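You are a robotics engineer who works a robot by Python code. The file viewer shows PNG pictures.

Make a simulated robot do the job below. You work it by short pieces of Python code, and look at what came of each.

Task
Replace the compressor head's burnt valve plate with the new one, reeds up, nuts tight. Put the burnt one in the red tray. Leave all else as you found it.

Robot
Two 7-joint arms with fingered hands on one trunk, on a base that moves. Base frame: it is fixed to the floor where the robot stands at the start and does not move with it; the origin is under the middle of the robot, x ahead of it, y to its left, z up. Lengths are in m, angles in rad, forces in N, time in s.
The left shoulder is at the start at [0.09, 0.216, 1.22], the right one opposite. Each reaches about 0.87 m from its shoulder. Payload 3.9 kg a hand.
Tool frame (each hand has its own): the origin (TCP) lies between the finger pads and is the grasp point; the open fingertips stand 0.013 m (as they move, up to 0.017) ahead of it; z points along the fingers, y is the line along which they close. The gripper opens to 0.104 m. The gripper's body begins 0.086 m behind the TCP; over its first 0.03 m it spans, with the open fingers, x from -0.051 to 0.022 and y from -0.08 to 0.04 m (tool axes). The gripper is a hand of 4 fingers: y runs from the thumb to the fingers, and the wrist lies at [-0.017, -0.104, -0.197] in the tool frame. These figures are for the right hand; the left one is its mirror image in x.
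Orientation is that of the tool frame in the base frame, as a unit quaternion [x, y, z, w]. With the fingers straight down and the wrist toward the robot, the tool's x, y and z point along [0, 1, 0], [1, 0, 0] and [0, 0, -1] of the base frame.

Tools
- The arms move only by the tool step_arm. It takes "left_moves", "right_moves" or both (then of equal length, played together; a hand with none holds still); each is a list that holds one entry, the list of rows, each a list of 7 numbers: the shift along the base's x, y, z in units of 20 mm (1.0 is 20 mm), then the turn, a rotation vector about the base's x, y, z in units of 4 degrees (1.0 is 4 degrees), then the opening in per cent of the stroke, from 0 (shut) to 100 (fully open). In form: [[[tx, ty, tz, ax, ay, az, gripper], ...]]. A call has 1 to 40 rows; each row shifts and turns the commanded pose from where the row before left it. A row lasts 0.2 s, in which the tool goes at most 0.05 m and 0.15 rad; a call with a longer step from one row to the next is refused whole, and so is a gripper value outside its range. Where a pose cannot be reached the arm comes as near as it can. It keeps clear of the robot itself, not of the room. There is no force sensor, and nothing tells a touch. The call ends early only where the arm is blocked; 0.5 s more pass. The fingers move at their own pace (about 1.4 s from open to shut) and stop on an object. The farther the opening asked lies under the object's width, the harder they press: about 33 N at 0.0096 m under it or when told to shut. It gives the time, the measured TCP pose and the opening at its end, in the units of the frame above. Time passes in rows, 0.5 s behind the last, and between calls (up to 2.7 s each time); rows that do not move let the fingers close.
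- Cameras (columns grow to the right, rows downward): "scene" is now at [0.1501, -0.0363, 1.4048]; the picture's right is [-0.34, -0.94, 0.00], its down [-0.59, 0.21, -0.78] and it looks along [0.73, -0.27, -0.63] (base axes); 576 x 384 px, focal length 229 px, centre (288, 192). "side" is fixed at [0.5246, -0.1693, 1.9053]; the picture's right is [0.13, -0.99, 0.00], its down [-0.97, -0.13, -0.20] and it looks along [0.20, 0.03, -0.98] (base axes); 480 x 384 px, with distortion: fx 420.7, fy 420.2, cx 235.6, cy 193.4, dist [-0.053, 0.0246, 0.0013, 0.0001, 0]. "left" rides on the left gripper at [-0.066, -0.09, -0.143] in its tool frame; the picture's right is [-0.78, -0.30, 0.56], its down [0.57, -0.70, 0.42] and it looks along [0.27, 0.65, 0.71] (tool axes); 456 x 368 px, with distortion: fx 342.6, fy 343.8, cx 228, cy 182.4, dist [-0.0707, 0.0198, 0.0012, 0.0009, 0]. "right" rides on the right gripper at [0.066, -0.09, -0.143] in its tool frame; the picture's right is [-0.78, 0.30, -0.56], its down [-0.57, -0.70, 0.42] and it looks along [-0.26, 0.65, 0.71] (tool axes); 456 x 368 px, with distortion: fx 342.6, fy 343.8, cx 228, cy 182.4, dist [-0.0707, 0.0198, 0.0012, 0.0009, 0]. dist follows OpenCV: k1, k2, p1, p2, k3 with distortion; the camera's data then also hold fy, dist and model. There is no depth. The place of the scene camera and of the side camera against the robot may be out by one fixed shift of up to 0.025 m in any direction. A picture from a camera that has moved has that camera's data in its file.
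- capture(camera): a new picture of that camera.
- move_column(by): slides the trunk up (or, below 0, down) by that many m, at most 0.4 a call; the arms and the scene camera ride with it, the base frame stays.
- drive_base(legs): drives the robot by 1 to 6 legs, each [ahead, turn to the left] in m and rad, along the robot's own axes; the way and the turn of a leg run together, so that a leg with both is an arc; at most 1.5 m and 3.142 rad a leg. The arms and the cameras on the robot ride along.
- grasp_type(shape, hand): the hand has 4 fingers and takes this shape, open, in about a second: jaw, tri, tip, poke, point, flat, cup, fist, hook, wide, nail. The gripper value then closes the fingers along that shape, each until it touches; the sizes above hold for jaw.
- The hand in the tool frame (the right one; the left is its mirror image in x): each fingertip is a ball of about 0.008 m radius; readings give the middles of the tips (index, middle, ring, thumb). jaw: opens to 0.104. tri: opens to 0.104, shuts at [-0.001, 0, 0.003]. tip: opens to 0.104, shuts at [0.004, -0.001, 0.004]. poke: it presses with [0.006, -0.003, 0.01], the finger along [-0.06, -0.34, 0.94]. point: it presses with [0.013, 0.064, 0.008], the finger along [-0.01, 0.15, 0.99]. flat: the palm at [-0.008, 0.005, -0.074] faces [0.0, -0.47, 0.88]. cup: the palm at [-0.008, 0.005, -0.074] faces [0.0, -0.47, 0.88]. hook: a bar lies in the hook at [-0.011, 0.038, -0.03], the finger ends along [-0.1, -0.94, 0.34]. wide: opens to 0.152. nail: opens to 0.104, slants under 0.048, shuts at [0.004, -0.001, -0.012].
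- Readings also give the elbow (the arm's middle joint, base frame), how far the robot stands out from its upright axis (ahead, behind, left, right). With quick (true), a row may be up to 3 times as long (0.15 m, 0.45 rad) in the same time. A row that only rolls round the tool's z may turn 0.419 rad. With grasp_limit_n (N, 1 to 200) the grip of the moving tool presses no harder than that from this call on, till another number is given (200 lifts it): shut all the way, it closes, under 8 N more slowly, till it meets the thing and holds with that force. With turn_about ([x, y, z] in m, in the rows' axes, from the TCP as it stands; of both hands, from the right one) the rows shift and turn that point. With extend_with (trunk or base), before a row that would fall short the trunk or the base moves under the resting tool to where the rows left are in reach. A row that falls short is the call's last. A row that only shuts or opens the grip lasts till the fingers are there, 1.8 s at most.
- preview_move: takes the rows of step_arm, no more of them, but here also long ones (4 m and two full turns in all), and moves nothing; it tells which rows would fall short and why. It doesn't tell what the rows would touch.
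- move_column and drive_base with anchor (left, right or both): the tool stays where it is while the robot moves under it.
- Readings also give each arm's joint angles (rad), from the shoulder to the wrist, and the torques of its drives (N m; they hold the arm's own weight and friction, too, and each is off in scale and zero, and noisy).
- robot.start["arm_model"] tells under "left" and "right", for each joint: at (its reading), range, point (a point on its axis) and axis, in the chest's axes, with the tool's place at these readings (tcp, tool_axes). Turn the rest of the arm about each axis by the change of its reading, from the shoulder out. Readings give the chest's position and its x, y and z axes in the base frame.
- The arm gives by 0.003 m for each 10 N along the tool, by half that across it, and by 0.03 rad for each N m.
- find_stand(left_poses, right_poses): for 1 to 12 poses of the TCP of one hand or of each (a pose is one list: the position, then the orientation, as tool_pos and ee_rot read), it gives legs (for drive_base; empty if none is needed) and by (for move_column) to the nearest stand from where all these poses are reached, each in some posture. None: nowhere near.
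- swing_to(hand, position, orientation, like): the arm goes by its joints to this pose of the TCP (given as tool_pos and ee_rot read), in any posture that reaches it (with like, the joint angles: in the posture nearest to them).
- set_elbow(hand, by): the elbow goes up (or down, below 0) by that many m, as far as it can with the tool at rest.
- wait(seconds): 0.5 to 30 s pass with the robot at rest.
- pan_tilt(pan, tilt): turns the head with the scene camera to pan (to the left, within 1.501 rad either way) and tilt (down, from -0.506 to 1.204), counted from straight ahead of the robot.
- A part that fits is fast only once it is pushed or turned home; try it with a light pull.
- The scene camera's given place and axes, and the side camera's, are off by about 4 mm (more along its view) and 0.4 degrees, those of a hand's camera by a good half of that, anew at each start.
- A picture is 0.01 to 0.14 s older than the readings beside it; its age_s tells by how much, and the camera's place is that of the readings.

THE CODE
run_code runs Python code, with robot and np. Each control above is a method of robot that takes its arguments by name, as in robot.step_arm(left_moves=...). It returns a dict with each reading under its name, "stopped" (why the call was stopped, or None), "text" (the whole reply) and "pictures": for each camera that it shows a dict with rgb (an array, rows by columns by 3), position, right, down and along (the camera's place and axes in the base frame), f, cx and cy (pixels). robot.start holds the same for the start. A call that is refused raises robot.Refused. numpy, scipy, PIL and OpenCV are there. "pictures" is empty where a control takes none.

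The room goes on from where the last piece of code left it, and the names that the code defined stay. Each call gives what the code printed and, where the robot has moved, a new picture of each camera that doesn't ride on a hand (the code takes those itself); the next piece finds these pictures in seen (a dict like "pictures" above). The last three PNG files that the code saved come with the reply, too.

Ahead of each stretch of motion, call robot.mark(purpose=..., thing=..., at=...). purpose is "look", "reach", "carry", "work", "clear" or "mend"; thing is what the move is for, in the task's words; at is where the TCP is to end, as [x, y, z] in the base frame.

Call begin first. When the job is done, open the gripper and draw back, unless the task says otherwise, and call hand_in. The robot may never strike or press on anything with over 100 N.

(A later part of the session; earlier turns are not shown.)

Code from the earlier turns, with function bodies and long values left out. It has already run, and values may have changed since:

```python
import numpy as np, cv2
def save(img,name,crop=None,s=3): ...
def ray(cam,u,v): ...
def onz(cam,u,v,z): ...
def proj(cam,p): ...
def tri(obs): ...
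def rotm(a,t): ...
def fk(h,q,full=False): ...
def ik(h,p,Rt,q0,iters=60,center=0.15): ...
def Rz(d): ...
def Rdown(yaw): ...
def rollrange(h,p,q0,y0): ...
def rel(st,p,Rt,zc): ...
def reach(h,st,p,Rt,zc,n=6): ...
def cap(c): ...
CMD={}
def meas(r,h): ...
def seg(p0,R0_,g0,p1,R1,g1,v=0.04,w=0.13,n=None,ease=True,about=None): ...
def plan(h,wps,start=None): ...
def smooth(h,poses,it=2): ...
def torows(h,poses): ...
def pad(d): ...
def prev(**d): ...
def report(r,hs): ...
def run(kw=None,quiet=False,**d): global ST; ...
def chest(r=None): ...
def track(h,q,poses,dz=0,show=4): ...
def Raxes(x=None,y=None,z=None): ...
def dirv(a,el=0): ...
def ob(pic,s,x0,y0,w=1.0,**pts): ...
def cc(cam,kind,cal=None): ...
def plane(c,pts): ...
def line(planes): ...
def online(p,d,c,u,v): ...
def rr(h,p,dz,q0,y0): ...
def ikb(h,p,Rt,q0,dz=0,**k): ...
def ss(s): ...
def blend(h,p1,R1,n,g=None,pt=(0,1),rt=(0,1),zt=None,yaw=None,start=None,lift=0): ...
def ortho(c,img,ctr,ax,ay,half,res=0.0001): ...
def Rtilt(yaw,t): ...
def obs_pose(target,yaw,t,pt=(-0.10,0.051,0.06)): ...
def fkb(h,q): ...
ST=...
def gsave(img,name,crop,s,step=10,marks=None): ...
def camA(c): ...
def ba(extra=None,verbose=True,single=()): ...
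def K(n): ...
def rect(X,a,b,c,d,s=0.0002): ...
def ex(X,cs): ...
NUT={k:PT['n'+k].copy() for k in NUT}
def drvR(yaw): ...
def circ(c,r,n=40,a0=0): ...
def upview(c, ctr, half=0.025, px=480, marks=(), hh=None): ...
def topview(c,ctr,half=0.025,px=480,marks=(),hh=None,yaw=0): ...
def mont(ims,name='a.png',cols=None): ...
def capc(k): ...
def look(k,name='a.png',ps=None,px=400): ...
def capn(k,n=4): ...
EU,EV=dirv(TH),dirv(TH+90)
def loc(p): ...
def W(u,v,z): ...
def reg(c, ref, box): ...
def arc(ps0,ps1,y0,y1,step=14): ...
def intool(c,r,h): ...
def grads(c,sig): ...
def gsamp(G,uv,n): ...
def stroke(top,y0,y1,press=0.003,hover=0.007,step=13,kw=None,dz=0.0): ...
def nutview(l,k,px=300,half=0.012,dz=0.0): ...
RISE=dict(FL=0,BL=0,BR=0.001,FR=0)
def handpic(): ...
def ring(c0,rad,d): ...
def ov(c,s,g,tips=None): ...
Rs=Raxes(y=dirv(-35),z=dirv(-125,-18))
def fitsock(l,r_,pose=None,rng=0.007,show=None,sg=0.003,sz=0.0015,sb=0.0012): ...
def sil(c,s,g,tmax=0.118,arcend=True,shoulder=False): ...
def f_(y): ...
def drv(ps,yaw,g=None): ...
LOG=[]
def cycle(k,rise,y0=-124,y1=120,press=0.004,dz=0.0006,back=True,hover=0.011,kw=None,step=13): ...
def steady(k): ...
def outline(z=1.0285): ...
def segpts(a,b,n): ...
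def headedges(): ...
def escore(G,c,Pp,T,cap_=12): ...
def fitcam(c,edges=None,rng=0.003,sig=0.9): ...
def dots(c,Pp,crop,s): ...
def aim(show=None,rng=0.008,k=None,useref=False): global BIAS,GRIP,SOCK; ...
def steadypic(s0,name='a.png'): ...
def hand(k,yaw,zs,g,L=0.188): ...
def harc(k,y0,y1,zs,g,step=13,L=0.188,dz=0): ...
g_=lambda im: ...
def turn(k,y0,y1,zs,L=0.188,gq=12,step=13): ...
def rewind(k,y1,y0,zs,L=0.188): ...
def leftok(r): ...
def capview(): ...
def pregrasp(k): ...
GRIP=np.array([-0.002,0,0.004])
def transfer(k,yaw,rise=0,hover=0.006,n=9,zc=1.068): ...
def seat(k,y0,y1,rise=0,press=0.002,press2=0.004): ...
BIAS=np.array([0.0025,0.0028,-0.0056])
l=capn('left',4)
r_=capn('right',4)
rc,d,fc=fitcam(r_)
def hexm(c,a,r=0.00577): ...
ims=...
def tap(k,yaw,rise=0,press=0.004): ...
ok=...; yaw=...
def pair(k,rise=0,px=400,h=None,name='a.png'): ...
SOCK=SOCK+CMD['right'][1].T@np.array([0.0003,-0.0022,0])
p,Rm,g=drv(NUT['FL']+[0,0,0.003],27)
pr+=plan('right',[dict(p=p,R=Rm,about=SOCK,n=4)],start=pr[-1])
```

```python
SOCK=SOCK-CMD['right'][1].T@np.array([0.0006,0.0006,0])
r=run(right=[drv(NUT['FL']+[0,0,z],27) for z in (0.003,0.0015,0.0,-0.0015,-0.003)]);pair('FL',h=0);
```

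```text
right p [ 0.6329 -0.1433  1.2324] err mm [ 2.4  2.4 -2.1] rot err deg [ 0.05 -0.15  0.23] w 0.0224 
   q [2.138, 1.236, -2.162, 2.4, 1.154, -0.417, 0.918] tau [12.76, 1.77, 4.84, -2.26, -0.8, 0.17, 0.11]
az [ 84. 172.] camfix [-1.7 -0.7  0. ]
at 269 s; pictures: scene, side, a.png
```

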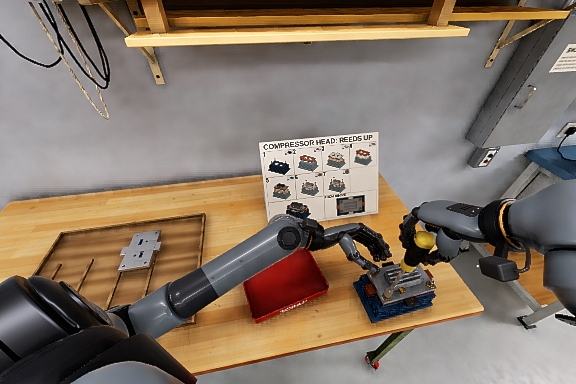

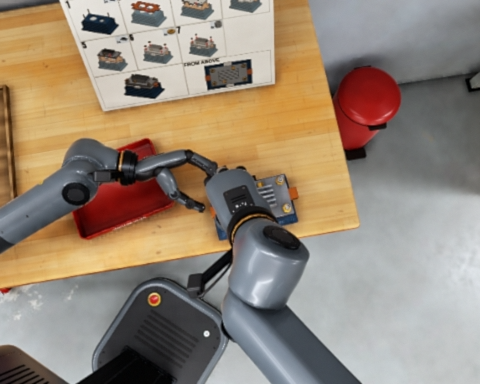

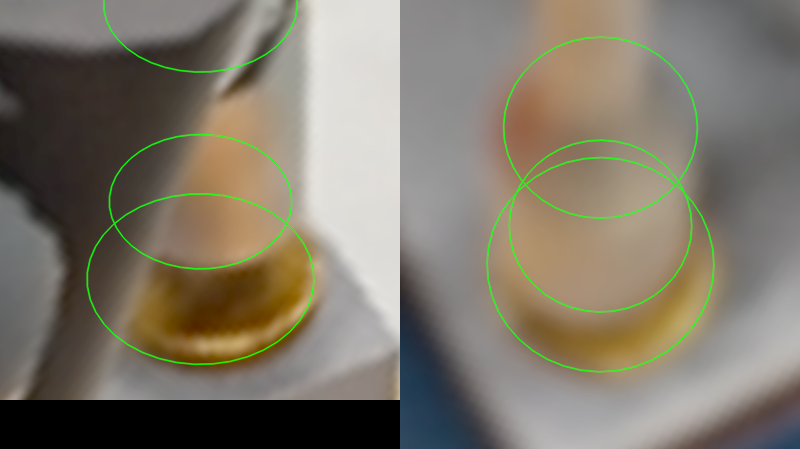

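```python
LOFF=np.array([0.0008,0,0])
r=run(dict(grasp_limit_n=8),left=plan('left',[dict(p=steady('FL')+LOFF,n=4),dict(g=0,n=1)]));print(r['left_fingertips'])
def wiggle(k,y0,y1,rise=0,press=0.003,amp=0.0018,n=18,per=6):
    pl=[];pr=[];pL,RL,gL=CMD['left']
    for i in range(1,n+1):
        a=amp*min(1,i/4,(n-i)/3);d=a*np.array([np.cos(2*np.pi*i/per),np.sin(2*np.pi*i/per),0])
        pl.append((pL+d,RL,gL));pr.append(drv(NUT[k]+[0,0,rise-press]+d,y0+(y1-y0)*i/n))
    return pl,pr
pl,pr=wiggle('FL',27,73)
r=run(left=pl,right=pr);pm,_=meas(r,'right');print('give',(pm-CMD['right'][0]-BIAS)*1e3,r['left_fingertips']);pair('FL',h=0);
```

```text
left p [ 0.636  -0.1445  1.1188] err mm [-0.1  0.   0.5] rot err deg [0.01 0.12 0.02] w 0.0009 
   q [-0.037, 0.45, -0.466, 2.107, 1.14, -0.688, 0.639] tau [4.84, 2.08, 1.01, 9.51, 0.12, 0.35, -0.04]
[[-0.0072, 0.0067, 0.0036], [0.0114, 0.0093, 0.0049], [0.0305, 0.0036, 0.0012], [0.0005, -0.0106, 0.003]]
left p [ 0.6359 -0.1447  1.1188] err mm [-0.2 -0.2  0.5] rot err deg [ 0.1  -0.2  -0.09] w 0.0 
   q [-0.037, 0.449, -0.469, 2.105, 1.136, -0.686, 0.641] tau [4.95, 1.78, 2.05, 8.69, -0.27, 0.89, -0.01]
right p [ 0.6312 -0.145   1.2326] err mm [ 1.9  2.7 -1.9] rot err deg [ 0.08 -0.19  0.09] w 0.0233 
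   q [1.778, 1.189, -1.632, 2.07, 2.314, -0.785, -0.787] tau [14.89, 3.32, 5.89, -2.45, -0.48, -0.5, 0.01]
give [-0.6114 -0.1486  3.7173] [[-0.0073, 0.006, 0.0041], [0.011, 0.0079, 0.005], [0.0299, 0.003, -0.0001], [0.0005, -0.0106, 0.003]]
az [  93. -143.] camfix [1.5 0.2 0. ]
at 276 s; pictures: scene, side, a.png
```

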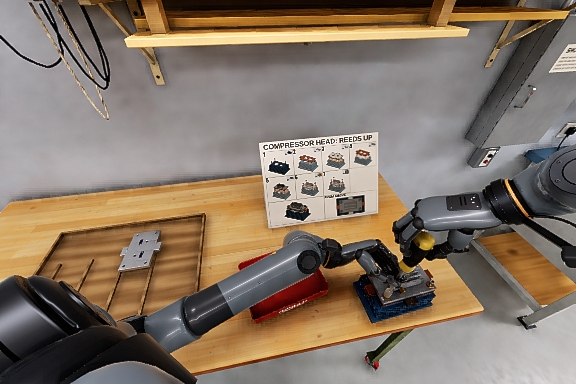

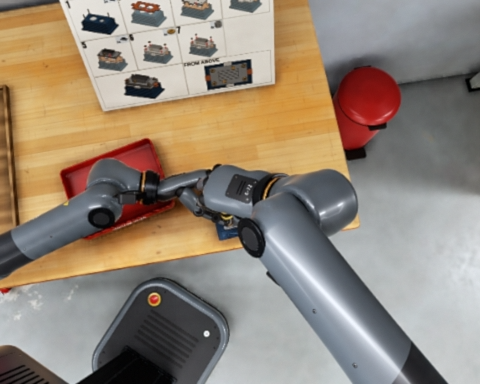

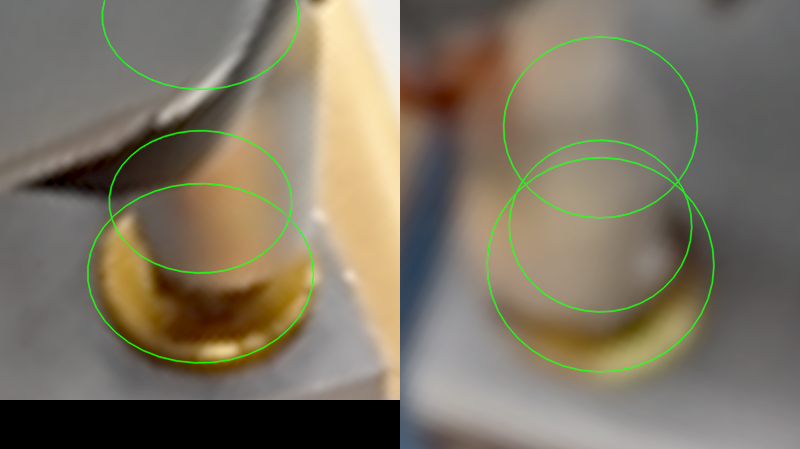

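```python
def both(ds,dyaw=None):
    pl=[];pr=[];pL,RL,gL=CMD['left'];pR,RR,gR=CMD['right'];ax=pR+RR@SOCK
    for i,d in enumerate(ds):
        Q=Rz(dyaw[i]) if dyaw is not None else np.eye(3);d=np.array(d,float)
        pl.append((pL+d,RL,gL));pr.append((ax+Q@(pR-ax)+d,Q@RR,gR))
    r=run(left=pl,right=pr,quiet=True);pm,_=meas(r,'right');print('right z',pm[2],'give',np.round((pm-CMD['right'][0]-BIAS)*1e3,1),'tau',r['right_joint torques'][:3],'left',np.array(r['left_fingertips'])[:,1],r['stopped']);return r
both([[0,0,0.003],[0,0,0.0055],[0.0008,-0.0012,0.0055],[0.0015,-0.0022,0.0055]]);pair('FL',h=0.002);
```

```text
right z 1.2353 give [ 0.9 -1.5  0.9] tau [15.23, 4.43, 6.32] left [ 0.006   0.0079  0.003  -0.0106] None
az [  92. -141.] camfix [-1.1 -1.   0. ]
at 277 s; pictures: scene, side, a.png
```

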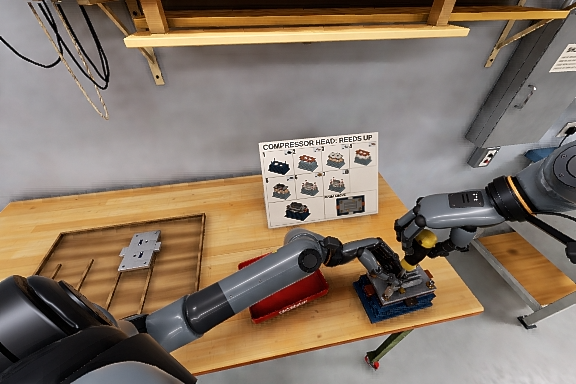

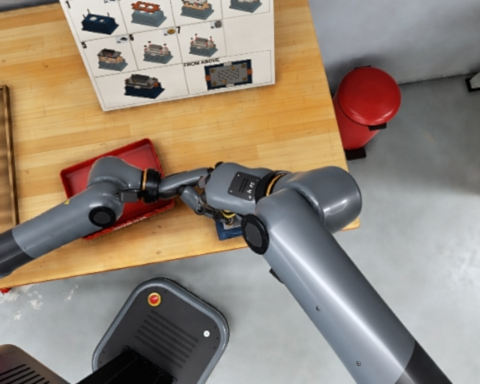

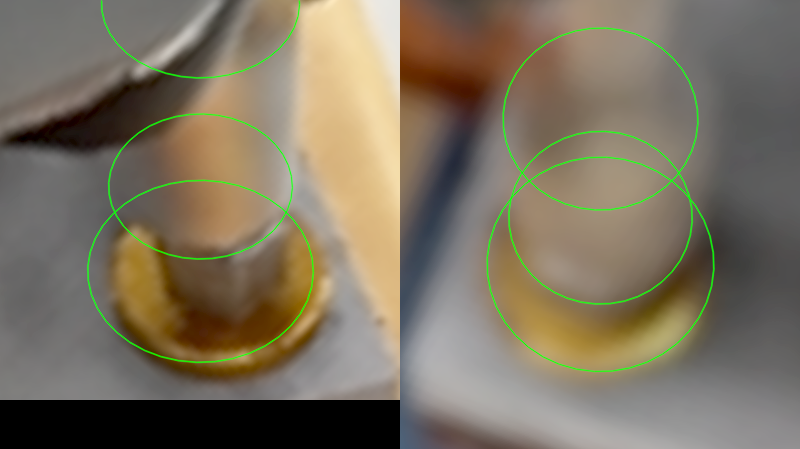

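```python
both([[-0.0006,0.0006,-0.0005],[-0.0012,0.0012,-0.0012]]);pair('FL',h=0.0015);
```

```text
right z 1.2345 give [-0.6 -1.   1.3] tau [15.48, 4.43, 6.27] left [ 0.006   0.0079  0.003  -0.0106] None
az [  93. -141.] camfix [-1.1 -0.   0. ]
at 277 s; pictures: scene, side, a.png
```

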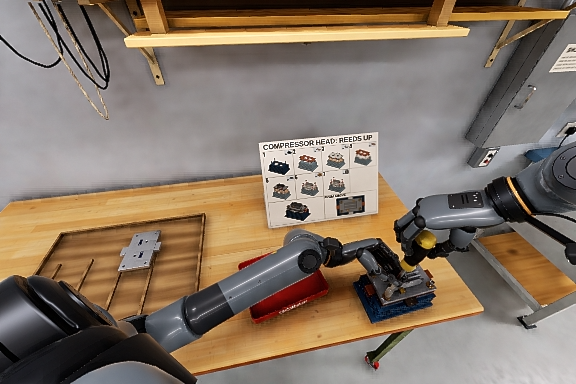

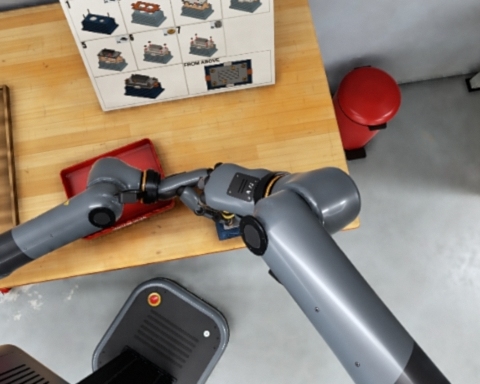

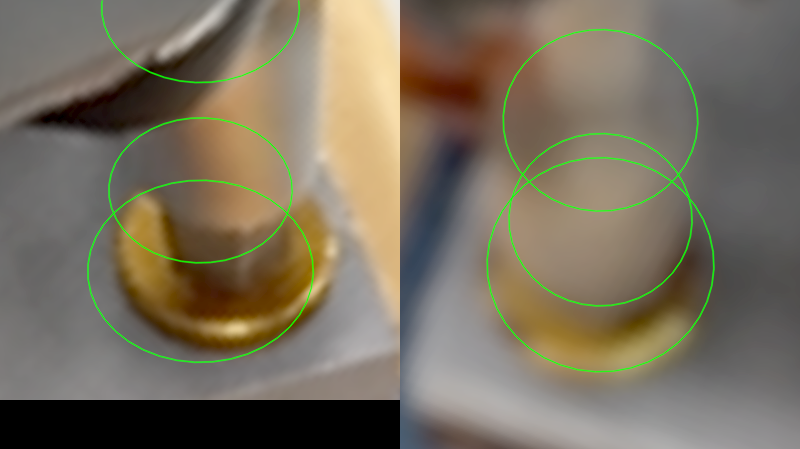

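```python
both([[0,0.0001*i,-0.00125*i] for i in range(1,5)]);pair('FL',h=0);
```

```text
right z 1.2319 give [-0.2 -1.4  3.7] tau [13.13, 3.03, 4.66] left [ 0.006   0.0079  0.003  -0.0106] None
az [  93. -142.] camfix [ 0.3 -0.1  0. ]
at 278 s; pictures: scene, side, a.png
```

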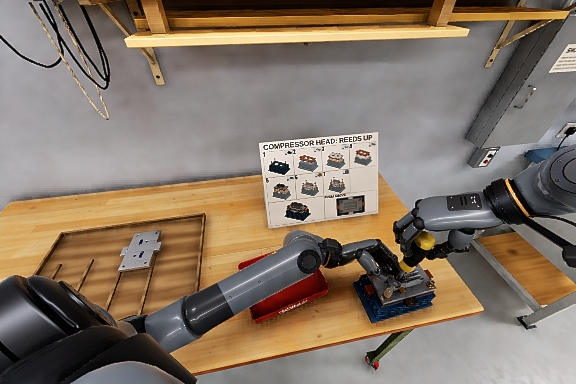

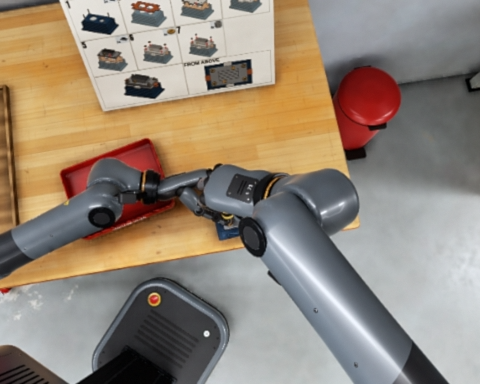

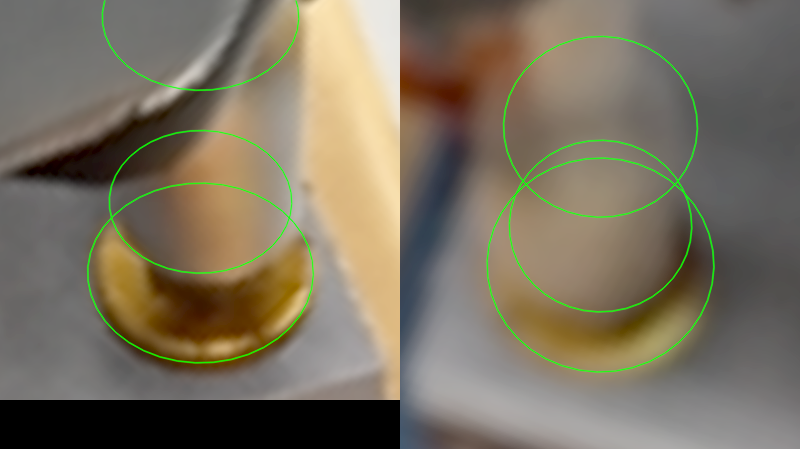

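```python
def retap(dy,dx=(0,0)):
    d=np.array([dx[0],dx[1],0.])
    r=both([[0,0,0.003],d+[0,0,0.0045],d+[0,0,0.0045],d+[0,0,0.0045],d+[0,0,0.0028],d+[0,0,0.0012],d],[0,dy/3,2*dy/3,dy,dy,dy,dy])
    return meas(r,'right')[0][2]
ims=[];YAW=73
for i in range(2):
    z=retap(-20,(0,-0.0006) if i==0 else (0,0));YAW-=20;ims+=pair('FL',h=0,px=300,name=None)
    if z<1.2300: break
mont(ims);print(YAW)
```

```text
right z 1.2322 give [-1.8 -1.9  4. ] tau [12.98, 2.38, 4.96] left [ 0.006   0.0079  0.0037 -0.0104] None
az [  93. -162.] camfix [-0.4 -0.6  0. ]
right z 1.2328 give [ 1.  -0.   4.6] tau [11.93, 0.81, 4.29] left [ 0.0076  0.0095  0.0037 -0.0108] None
az [ 93. 178.] camfix [-0.9  0.5  0. ]
33
at 282 s; pictures: scene, side, a.png
```

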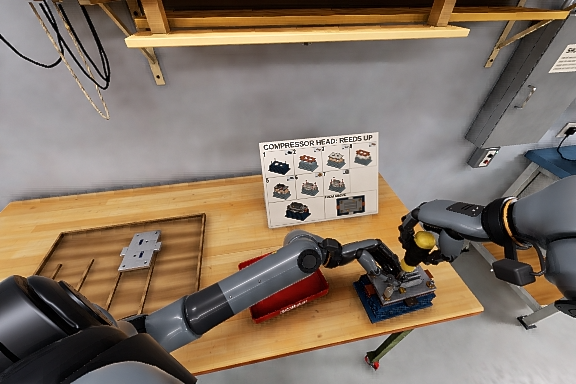

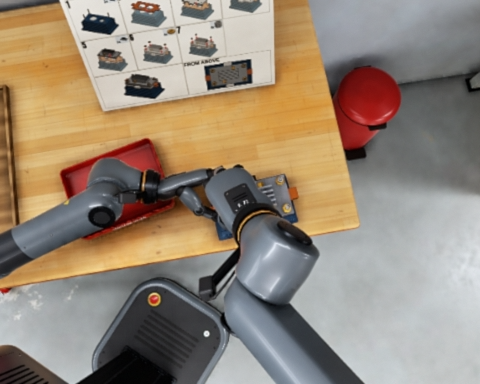

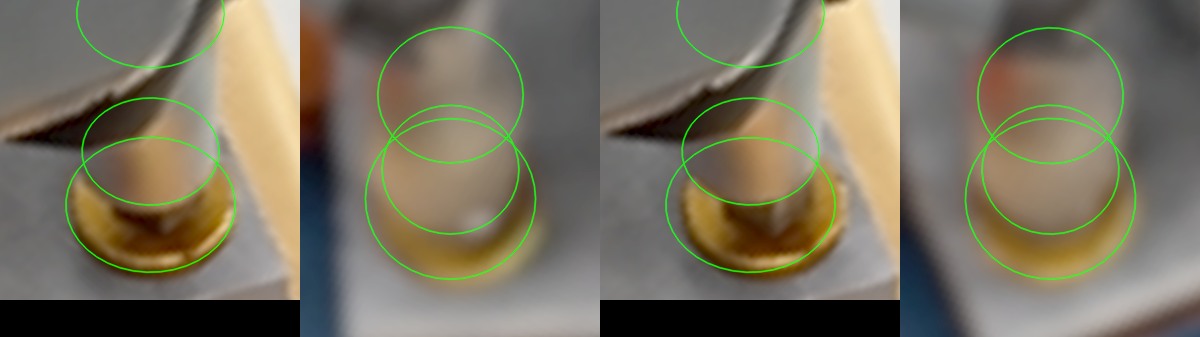

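```python
n=14;ds=[[-0.0004,0,0.0035],[-0.0008,0,0.0035]]+[[-0.0008,0,0.0024-0.0006*i/n] for i in range(1,n+1)]+[[-0.0008,0,0.0008],[-0.0008,0,0]]
both(ds,[0,0]+[66*i/n for i in range(1,n+1)]+[66,66]);YAW+=66;pair('FL',h=0);
```

```text
right z 1.2319 give [-0.3 -0.3  3.7] tau [16.69, 4.28, 5.8] left [ 0.0063  0.008   0.0046 -0.0108] None
az [  93. -117.] camfix [1.5 0.6 0. ]
at 286 s; pictures: scene, side, a.png
```

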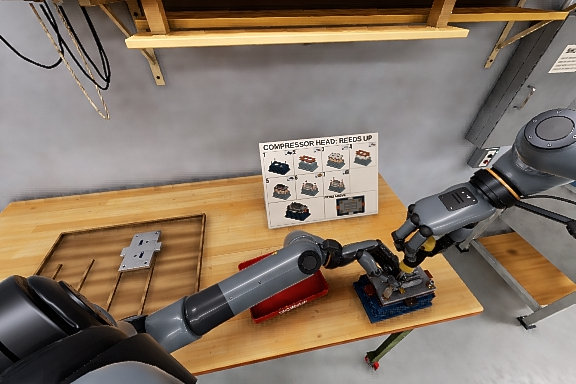

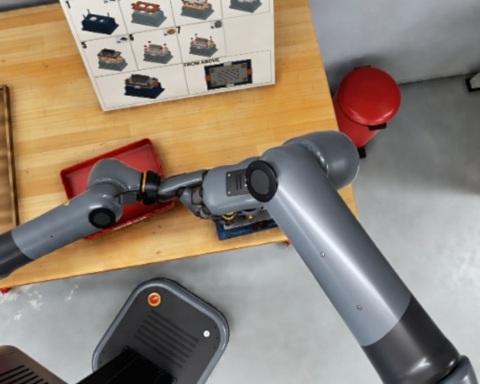

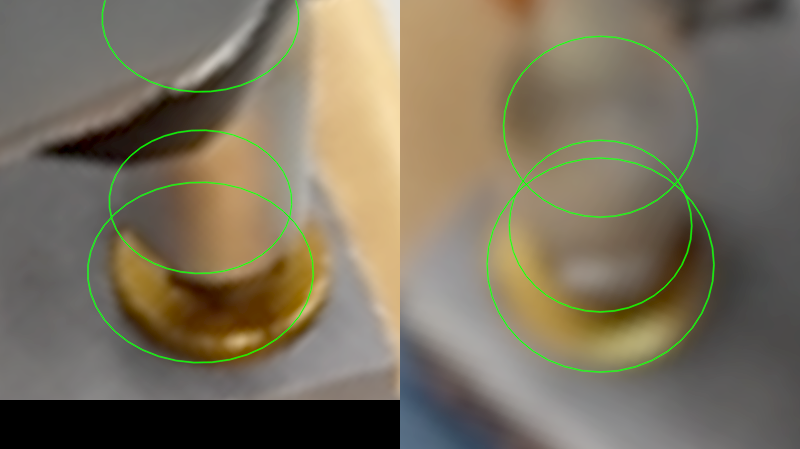

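```python
def obs_for(k): return obs_pose(NUT[k],-59,20,(-0.085,0.04,0.062))
oF=obs_for('FL');print(oF[0])
SOCK=CMD['right'][1].T@(NUT['FL']+[0.0008,0.002,0.0009]-meas(ST,'right')[0]);print(SOCK);BIAS=np.array([0.002,0.0025,-0.0053]);RISE['FL']=0.0006
pl=plan('left',[dict(g=25,n=1),dict(d=-0.05*Rs[:,2]+[0,0,0.005],n=3)]);pl+=blend('left',oF[0],oF[1],13,start=pl[-1],lift=0.008,g=20)
top=NUT['FL']+[0,0,RISE['FL']]
pr=[tuple(CMD['right'])]*2+plan('right',[dict(d=[0,0,0.013],n=3)]);p,Rm,g=drv(top+[0,0,0.010],99);pr+=plan('right',[dict(p=p,R=Rm,about=SOCK,n=1)],start=pr[-1])+arc(top+[0,0,0.010],top+[0,0,0.010],99,-120,16)
r=prev(left=pl,right=pr)
def aim(k,show=None,rng=0.008):
    global SOCK,GRIP,BIAS
    l=capn('left',2);r_=capn('right',2);pm,Rm=meas(ST,'right')
    rc,d,fc=fitcam(r_,rng=0.004);pm=pm+d;lc,dl,fl=fitcam(l,rng=0.004,sig=0.8)
    s,g,sh,f=fitsock(lc,r_,(pm,Rm),show=None,rng=rng,sz=0.002,sb=0.002)
    w=pm+Rm@s-lc['position'];lat=np.array([w[1],-w[0],0]);lat/=np.linalg.norm(lat)
    ps=pm+Rm@s+lat*(sh@lat);ft=np.array(ST['right_fingertips'])*1e3
    SOCK=s+Rm.T@(0.4*lat*(sh@lat));GRIP=GRIP+0.4*(g-GRIP);BIAS=ps-CMD['right'][0]-CMD['right'][1]@SOCK
    print('sock',np.round(SOCK*1e3,1),'grip',np.round(g[:2]*1e3,1),'sh',np.round(sh[:2]*1e3,1),round(f,1),'fix r',np.round(d[:2]*1e3,1),round(fc),'l',np.round(dl[:2]*1e3,1),round(fl),'bias',np.round(BIAS*1e3,1),'tips',ft[[0,1,3],1],ST['right_width'],'off',np.round((loc(ps)-loc(NUT[k]))*1e3,1))
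    if show is not None:
        mk=[circ(ps,0.0073),circ(NUT[k]-[0,0,0.0093],0.0093)]
        show.append(g_(upview(lc,NUT[k]+[0,0,0.005],half=0.016,px=280,marks=mk+[circ(NUT[k]+[0,0,RISE[k]],0.0055)],hh=0.018)));show.append(g_(upview(rc,NUT[k]+[0,0,0.008],half=0.016,px=280,marks=mk+[circ(ps+[0,0,0.022],0.0073)],hh=0.018)))
    LOG.append((lc,rc,SOCK.copy(),f));return lc
if 'every row' in r['text']:
    robot.mark(purpose='work',thing='nut',at=pr[-1][0].tolist())
    run(left=pl[:1],quiet=True);r=run(left=pl[1:],right=pr[1:]);ims=[];aim('FL',ims);mont(ims);save(LOG[-1][0],'b.png',None,2)
```

```text
[ 0.6773 -0.0511  1.0862]
[-0.0049  0.0009  0.1894]
every row is in reach
left fingertips at the last pose, as now bent (base frame): [[0.675, -0.06, 1.086], [0.691, -0.053, 1.085], [0.705, -0.038, 1.089], [0.673, -0.044, 1.08]]
right fingertips at the last pose, as now bent (base frame): [[0.636, -0.166, 1.24], [0.618, -0.16, 1.24], [0.613, -0.128, 1.306], [0.648, -0.131, 1.241]]
left p [ 0.6773 -0.0513  1.0863] err mm [-0.  -0.2  0.1] rot err deg [-0.07 -0.02 -0.25] w 0.0196 
   q [-0.086, 0.684, -0.627, 2.327, 0.185, -0.829, 0.361] tau [3.97, 2.65, 1.93, 8.85, -0.79, 0.77, -0.01]
right p [ 0.6374 -0.1463  1.242 ] err mm [ 1.9  2.7 -5. ] rot err deg [ 0.24 -0.    0.23] w 0.0226 
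   q [2.309, 0.475, -1.991, 1.812, 2.232, -1.557, 3.007] tau [17.05, 7.81, 4.02, -6.0, -1.17, -1.24, 0.12]
sock [ -0.2  -5.1 189.6] grip [-3.   1.7] sh [-0.6 -0.7] -30.1 fix r [-0.3  2.1] 20 l [0.8 0.6] 18 bias [ 1.1  5.3 -5. ] tips [ 17.6  21.9 -19. ] 0.0226 off [ 7.8  3.1 10.9]
at 293 s; pictures: scene, side, a.png, b.png
```

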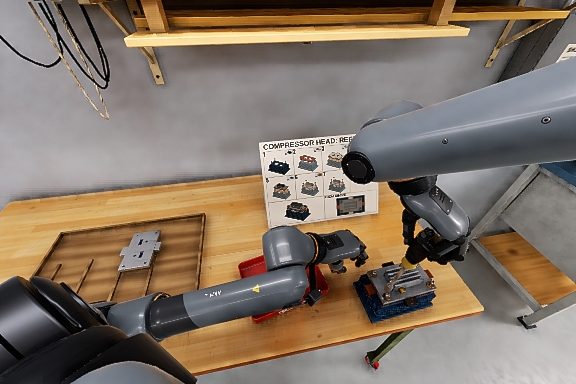

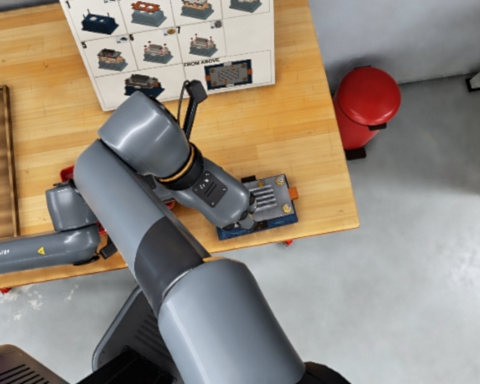

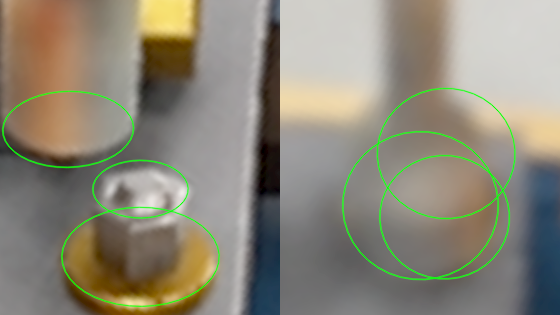

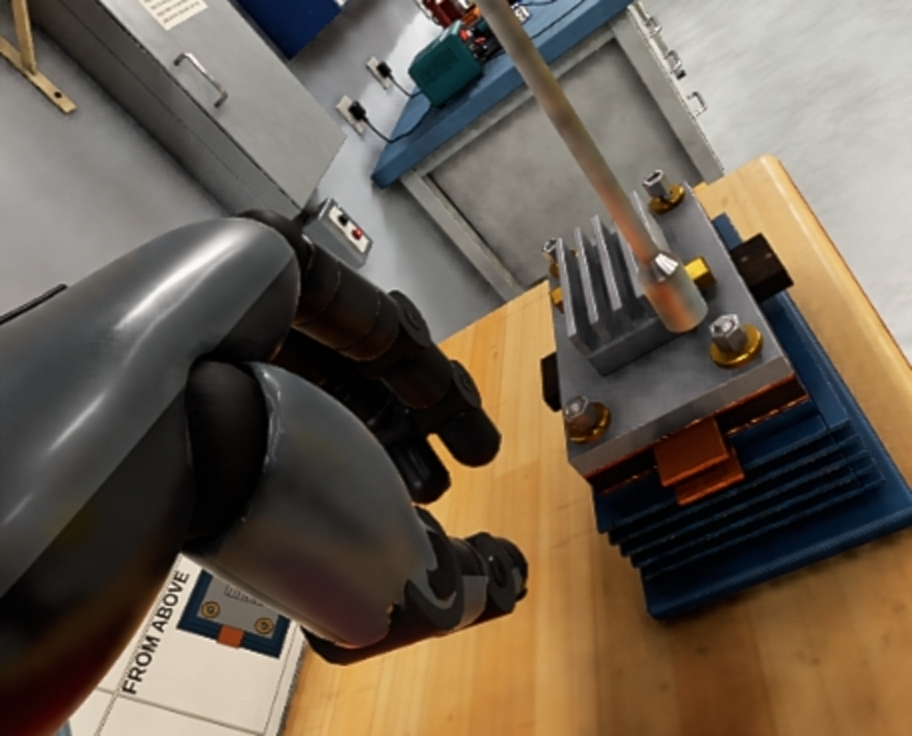

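```python
p,Rm,g=drv(top+[0,0,0.006],-102)
r=run(right=plan('right',[dict(p=p,R=Rm,about=SOCK,n=4)]),quiet=True);ims=[];aim('FL',ims,rng=0.004);mont(ims)
```

```text
sock [  0.2  -2.  189.8] grip [-4.4  1.8] sh [-0.7  0.8] -29.1 fix r [0.8 2.6] 20 l [0.6 0.6] 18 bias [ 2.9  5.4 -4.5] tips [ 17.6  21.9 -18. ] 0.0226 off [ 0.3 -3.5  6.9]
at 294 s; pictures: scene, side, a.png
```

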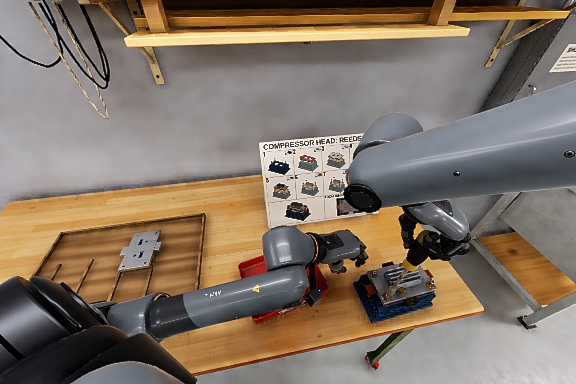

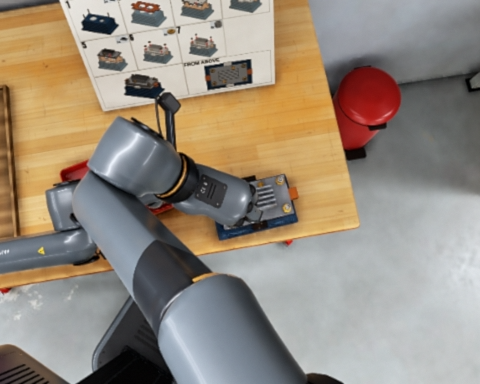

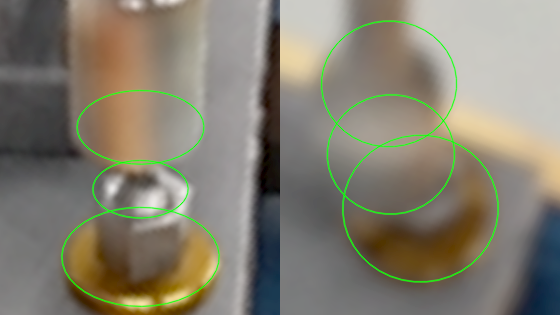

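```python
BIAS=BIAS-0.0005*EV;GR_=0
p,Rm,g=drv(top+[0,0,0.003],-100)
r=run(right=plan('right',[dict(p=p,R=Rm,g=0,about=SOCK,n=3)])+[drv(top+[0,0,z],-100) for z in (0.001,-0.001,-0.003)]);BF=BIAS.copy();ims=[];aim('FL',ims,rng=0.004);mont(ims)
```

```text
right p [ 0.6376 -0.1456  1.2318] err mm [ 2.1  3.9 -1.7] rot err deg [-0.15 -0.19  0.02] w 0.023 
   q [2.316, 0.503, -1.998, 1.95, 2.028, -1.478, 2.824] tau [12.63, 5.82, 3.07, -3.96, -0.39, -0.3, -0.01]
sock [ -0.3  -2.4 189.4] grip [-2.3  2. ] sh [-0.9  0.2] -28.9 fix r [0.1 2.7] 20 l [-0.  2.] 18 bias [ 2.5  6.  -1.7] tips [ 17.6  20.6 -19.1] 0.023 off [-0.4  1.9  0.8]
at 296 s; pictures: scene, side, a.png
```

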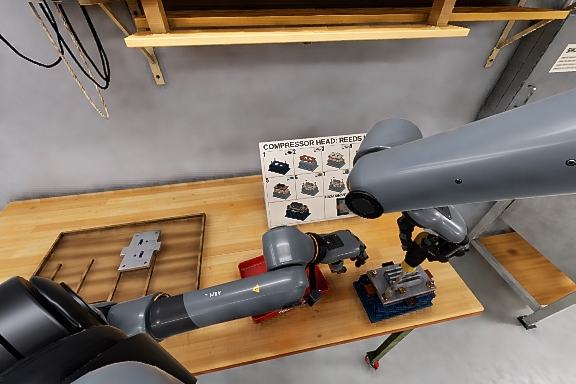

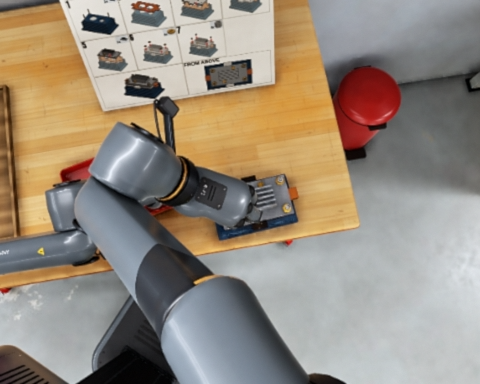

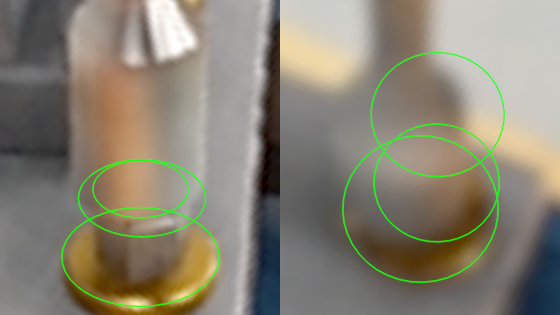

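```python
import inspect
print(ST['text'])
print(Rs)
ims=pair('FL',RISE['FL'],name=None)
l=capn('left',2)
mont(ims,'a.png')
from PIL import Image
Image.fromarray(cv2.resize(l['rgb'],None,fx=2,fy=2,interpolation=cv2.INTER_CUBIC)).save('b.png')
```

```text
clock: 295.6
left_tool_pos: [0.6753, -0.0502, 1.0871]
left_ee_rot: [0.949, 0.261, 0.047, 0.169]
left_width: 0.0196
left_shape: jaw
left_fingertips: [[-0.008, 0.0186, 0.0037], [0.0113, 0.0174, 0.0041], [0.031, 0.0183, 0.0001], [0.0, -0.0191, 0.0028]]
left_joint angles: [-0.086, 0.684, -0.627, 2.327, 0.185, -0.827, 0.361]
left_joint torques: [3.69, 2.48, 1.98, 8.78, -0.82, 0.8, -0.01]
left_elbow: [0.4454, 0.4033, 1.1704]
right_tool_pos: [0.6376, -0.1456, 1.2318]
right_ee_rot: [0.996, -0.087, -0.009, 0.009]
right_width: 0.023
right_shape: tri
right_fingertips: [[0.0076, 0.0176, 0.0034], [-0.0109, 0.0206, 0.0027], [-0.0302, -0.0038, -0.0646], [-0.0003, -0.0191, 0.0012]]
right_joint angles: [2.316, 0.503, -1.998, 1.95, 2.028, -1.478, 2.824]
right_joint torques: [12.63, 5.82, 3.07, -3.96, -0.39, -0.3, -0.01]
right_elbow: [0.4212, -0.2232, 1.6249]
right joints allow a turn about the tool's z of: [0.524, -2.269]
trunk travel left (down, up): [-0.859, 0.081]
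robot x, y, heading: [0.223, 0.0734, -0.43]
stands out: [0.529, 0.244, 0.47, 0.28]
chest position: [0.2193, 0.0758, 1.406]
chest axes: [[0.9087, -0.4174, 0.0007], [0.4174, 0.9087, 0.0], [-0.0006, 0.0003, 1.0]]
head pan, tilt: [0.548, 0.749]
[[ 0.1772  0.8192 -0.5455]
 [ 0.2531 -0.5736 -0.7791]
 [-0.9511 -0.     -0.309 ]]
az [117.  43.] camfix [0.1 2.7 0. ]
at 296 s; pictures: a.png, b.png
```

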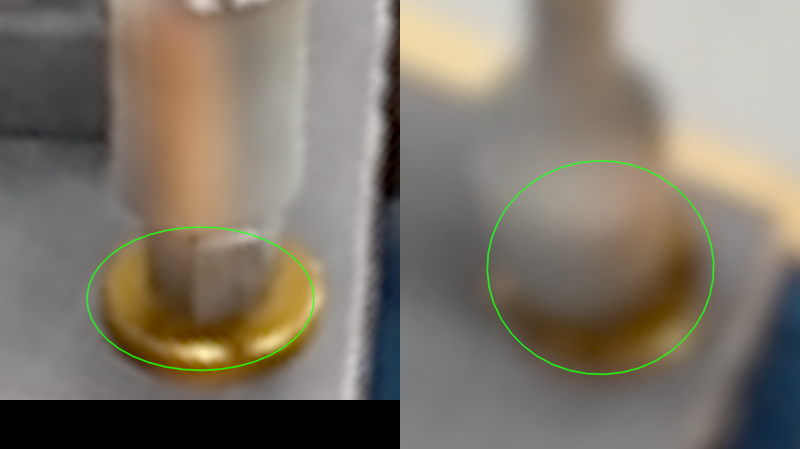

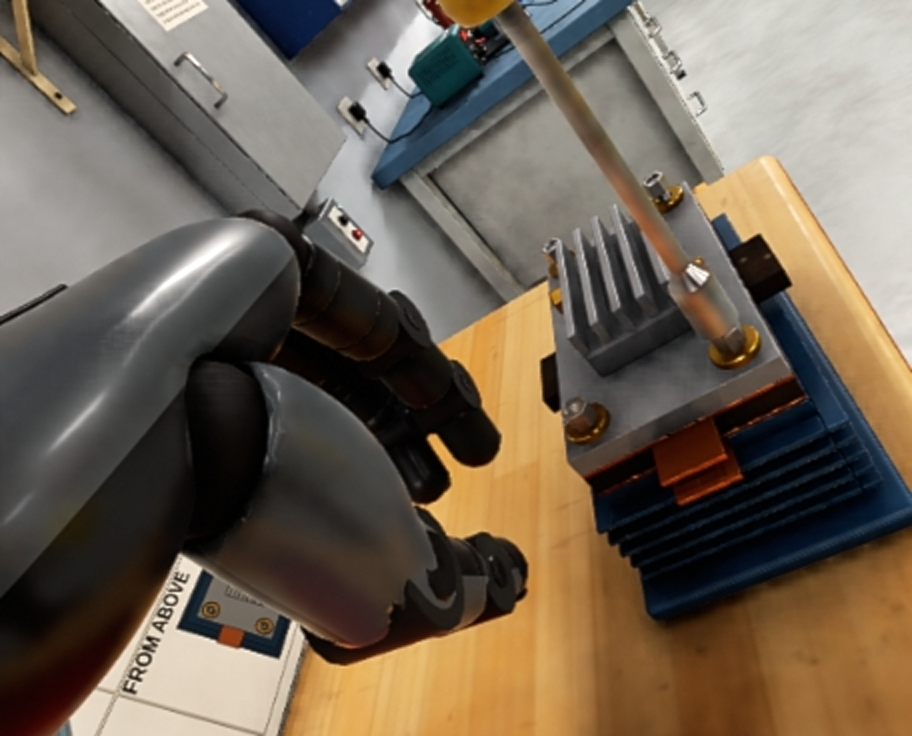

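```python
BIAS=BF.copy()
ps=CMD['right'][0]+CMD['right'][1]@SOCK+BIAS
print((loc(ps)-loc(NUT['FL']))*1e3)
k='FL'
robot.mark(purpose='work',thing='front-left nut',at=[float(x) for x in drv(NUT[k],120)[0]])
top=NUT[k]+[0,0,RISE[k]]
pr=arc(ps,top+[0,0,-0.0030],-100,120,13)
l0=capn('left',2)
r=run(right=pr)
print(np.array(r['right_fingertips'])*1e3)
ims=pair('FL',RISE['FL'],name=None)
l=capn('left',2)
mont([nutview(l0,k),nutview(l,k)]+ims,'a.png')
```

```text
[-0.2155  0.6696 -2.0129]
right p [ 0.6314 -0.1488  1.2337] err mm [1.6 4.4 0.6] rot err deg [ 0.13 -0.18  0.38] w 0.0219 
   q [1.66, 0.922, -1.452, 1.698, 2.477, -1.393, -1.545] tau [16.56, 4.96, 6.18, -1.53, -0.74, 0.15, 0.01]
[[  7.6  17.6   3.4]
 [-10.9  20.6   2.7]
 [-30.2  -3.8 -64.6]
 [ -1.1 -18.4   1.7]]
az [117. -97.] camfix [ 1.4 -0.1  0. ]
at 300 s; pictures: scene, side, a.png
```

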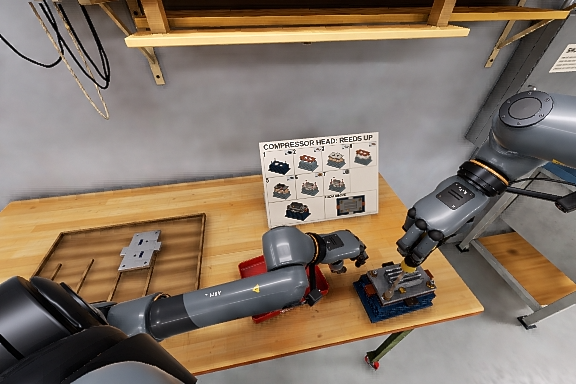

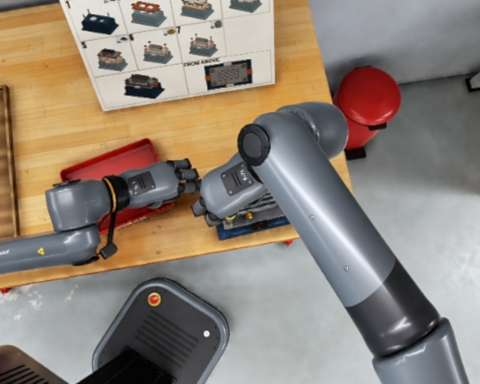

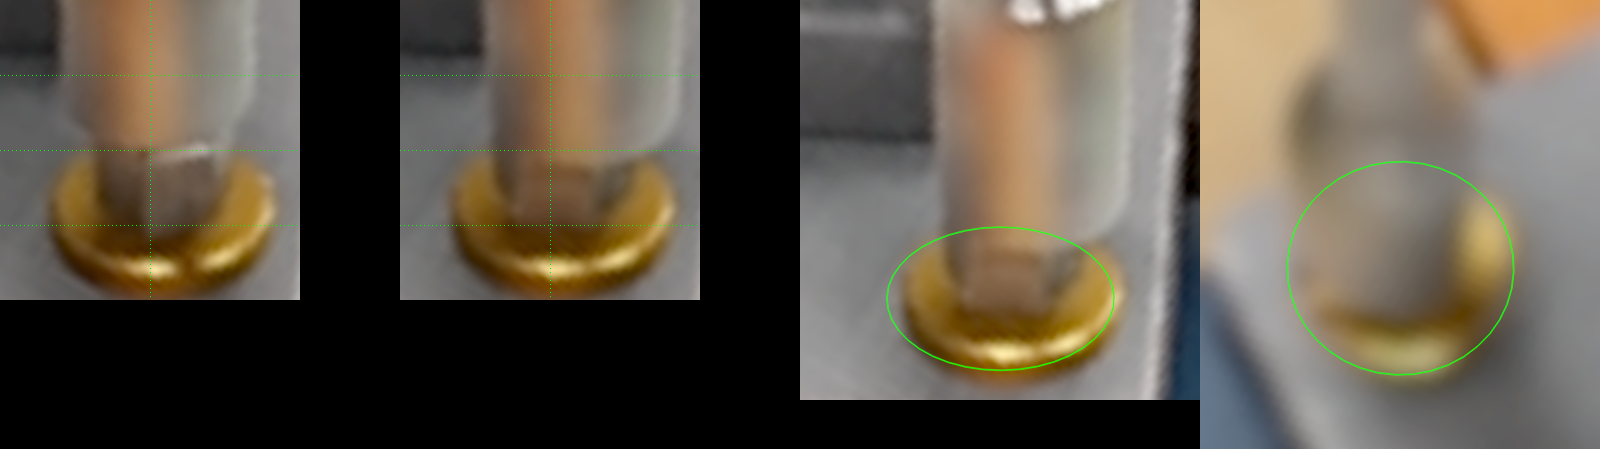

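```python
RISE['FL']=0.0012;TURN={'FL':420,'BL':0}
def back(k,y1,y0,hover=0.008):
    top=NUT[k]+[0,0,RISE[k]]
    pr=[drv(top+[0,0,z],y1) for z in (0.001,0.006)]+arc(top+[0,0,hover],top+[0,0,hover],y1,y0,18)
    r=run(right=pr,quiet=True)
    if r['stopped']: print(r['stopped'])
    return r
robot.mark(purpose='work',thing='front-left nut',at=[float(x) for x in drv(NUT[k],-108)[0]])
back('FL',120,-108)
sh=[];l=aim('FL',sh)
mont([nutview(l,k)]+sh,'a.png')
```

```text
sock [  0.   -5.5 191.5] grip [-3.5  2.1] sh [-1.1 -0.1] -28.8 fix r [0.9 0.7] 20 l [-0.5  0.1] 18 bias [ 2.6  2.5 -4. ] tips [ 17.6  20.6 -19.2] 0.0221 off [0.9 0.1 7.5]
at 305 s; pictures: scene, side, a.png
```

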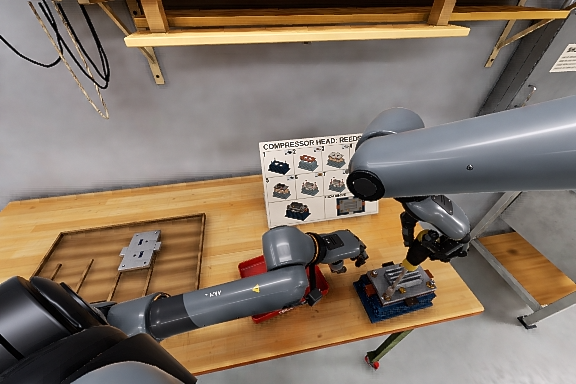

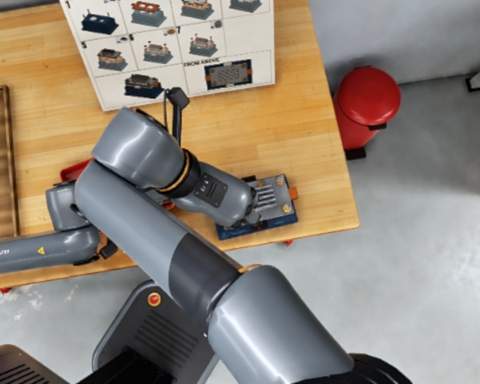

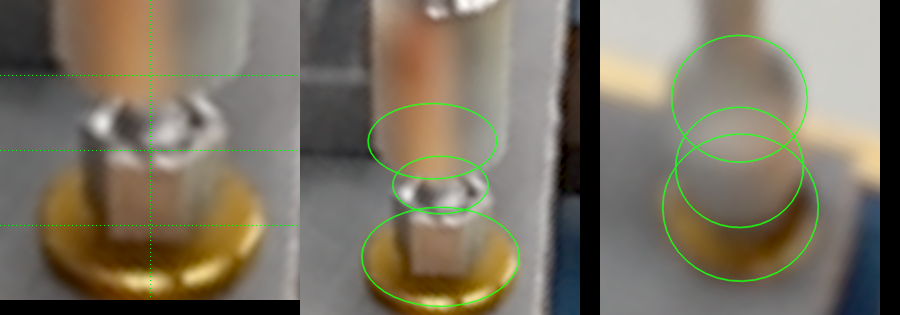

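```python
def stroke(k,y0,y1,press=0.002,step=13):
    top=NUT[k]+[0,0,RISE[k]];dz=0.001*(y1-y0)/360
    p,Rm,g=drv(top+[0,0,0.004],y0)
    dn=plan('right',[dict(p=p,R=Rm,g=g,about=SOCK,n=1,ease=False)])+[drv(top+[0,0,z],y0) for z in (0.001,-press)]
    tu=arc(top+[0,0,-press],top+[0,0,-press+dz],y0,y1,step)
    r=run(right=dn+tu,quiet=True);p,Rm=meas(r,'right');ft=np.array(r['right_fingertips'])*1e3
    print('  end err',np.round((p-CMD['right'][0]-BIAS)*1e3,1),'tau',r['right_joint torques'],'tips y',ft[[0,1,3],1],r['right_width'],r['stopped'])
    RISE[k]+=dz;TURN[k]+=y1-y0
    return capn('left',2)
robot.mark(purpose='work',thing='front-left nut',at=[float(x) for x in drv(NUT[k],120)[0]])
l1=stroke('FL',-108,120)
back('FL',120,-100)
sh=[];l=aim('FL',sh)
mont([nutview(l1,k),nutview(l,k)]+sh,'a.png');print(TURN,RISE)
```

```text
end err [ 0.3 -0.9 -0.8] tau [21.05, 4.79, 8.37, -2.23, 0.27, 0.06, 0.15] tips y [ 17.6  20.6 -19.2] 0.0221 None
sock [  0.1  -5.  191.9] grip [-3.2  1.7] sh [-0.2 -0.8] -29.1 fix r [0.4 0.7] 20 l [-0.9  1.5] 19 bias [ 1.6  3.9 -5.1] tips [ 17.6  20.6 -19.2] 0.0221 off [-0.7  1.2  8.3]
{'FL': 648, 'BL': 0} {'FL': 0.0018333333333333333, 'BL': 0, 'BR': 0.004, 'FR': 0.0014}
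at 314 s; pictures: scene, side, a.png
```

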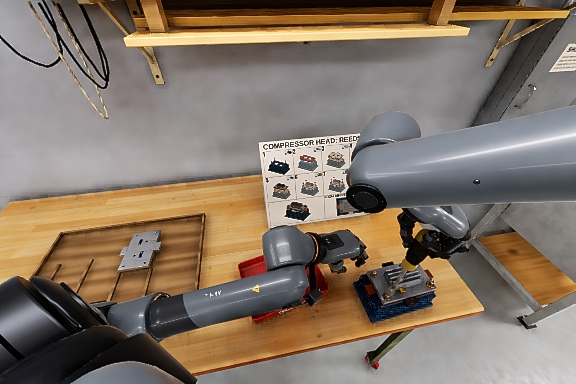

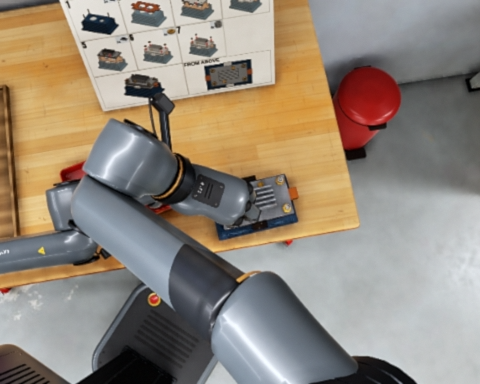

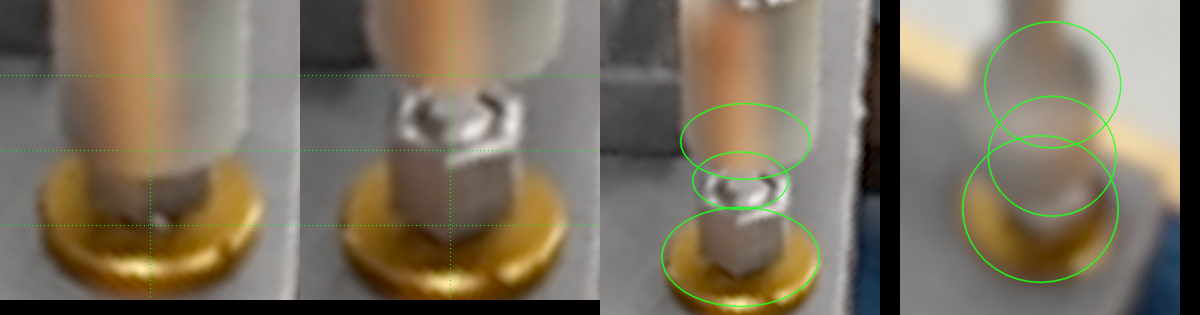

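```python
out=[]
for y0,yn in ((-100,-110),(-110,-104)):
    robot.mark(purpose='work',thing='front-left nut',at=[float(x) for x in drv(NUT[k],120)[0]])
    l1=stroke('FL',y0,120)
    if ST['stopped']: break
    back('FL',120,yn)
    sh=[];l=aim('FL',sh)
    out+=[nutview(l1,k),nutview(l,k)]+sh
    if ST['right_width']<0.02 or abs(SOCK[0])>0.012: break
mont(out,'a.png',4);print(TURN,RISE)
```

```text
end err [ 2.2 -1.4  0.7] tau [20.5, 5.02, 7.8, -2.54, -0.35, -0.2, 0.14] tips y [ 17.6  20.6 -19.2] 0.0222 None
sock [ -0.7  -6.8 192.1] grip [-3.2  1.6] sh [-0.4  0.2] -29.3 fix r [0.8 1.5] 20 l [-0.5  2.8] 18 bias [ 3.1  3.4 -5.3] tips [ 17.6  20.6 -19.2] 0.0221 off [ 1.8  0.9 10. ]
  end err [-1.2 -0.2  1.2] tau [18.28, 4.84, 6.28, -2.0, -0.23, -0.06, 0.08] tips y [ 17.6  20.6 -19.2] 0.0222 None
sock [ -1.3  -7.8 192.1] grip [-3.   1.2] sh [-1.1 -0.5] -30.0 fix r [0.1 0.5] 20 l [-0.4  1.5] 18 bias [ 2.   3.6 -6.9] tips [ 17.6  20.6 -19.2] 0.0222 off [-1.   1.8  9.5]
{'FL': 1098, 'BL': 0} {'FL': 0.0030833333333333333, 'BL': 0, 'BR': 0.004, 'FR': 0.0014}
at 332 s; pictures: scene, side, a.png
```

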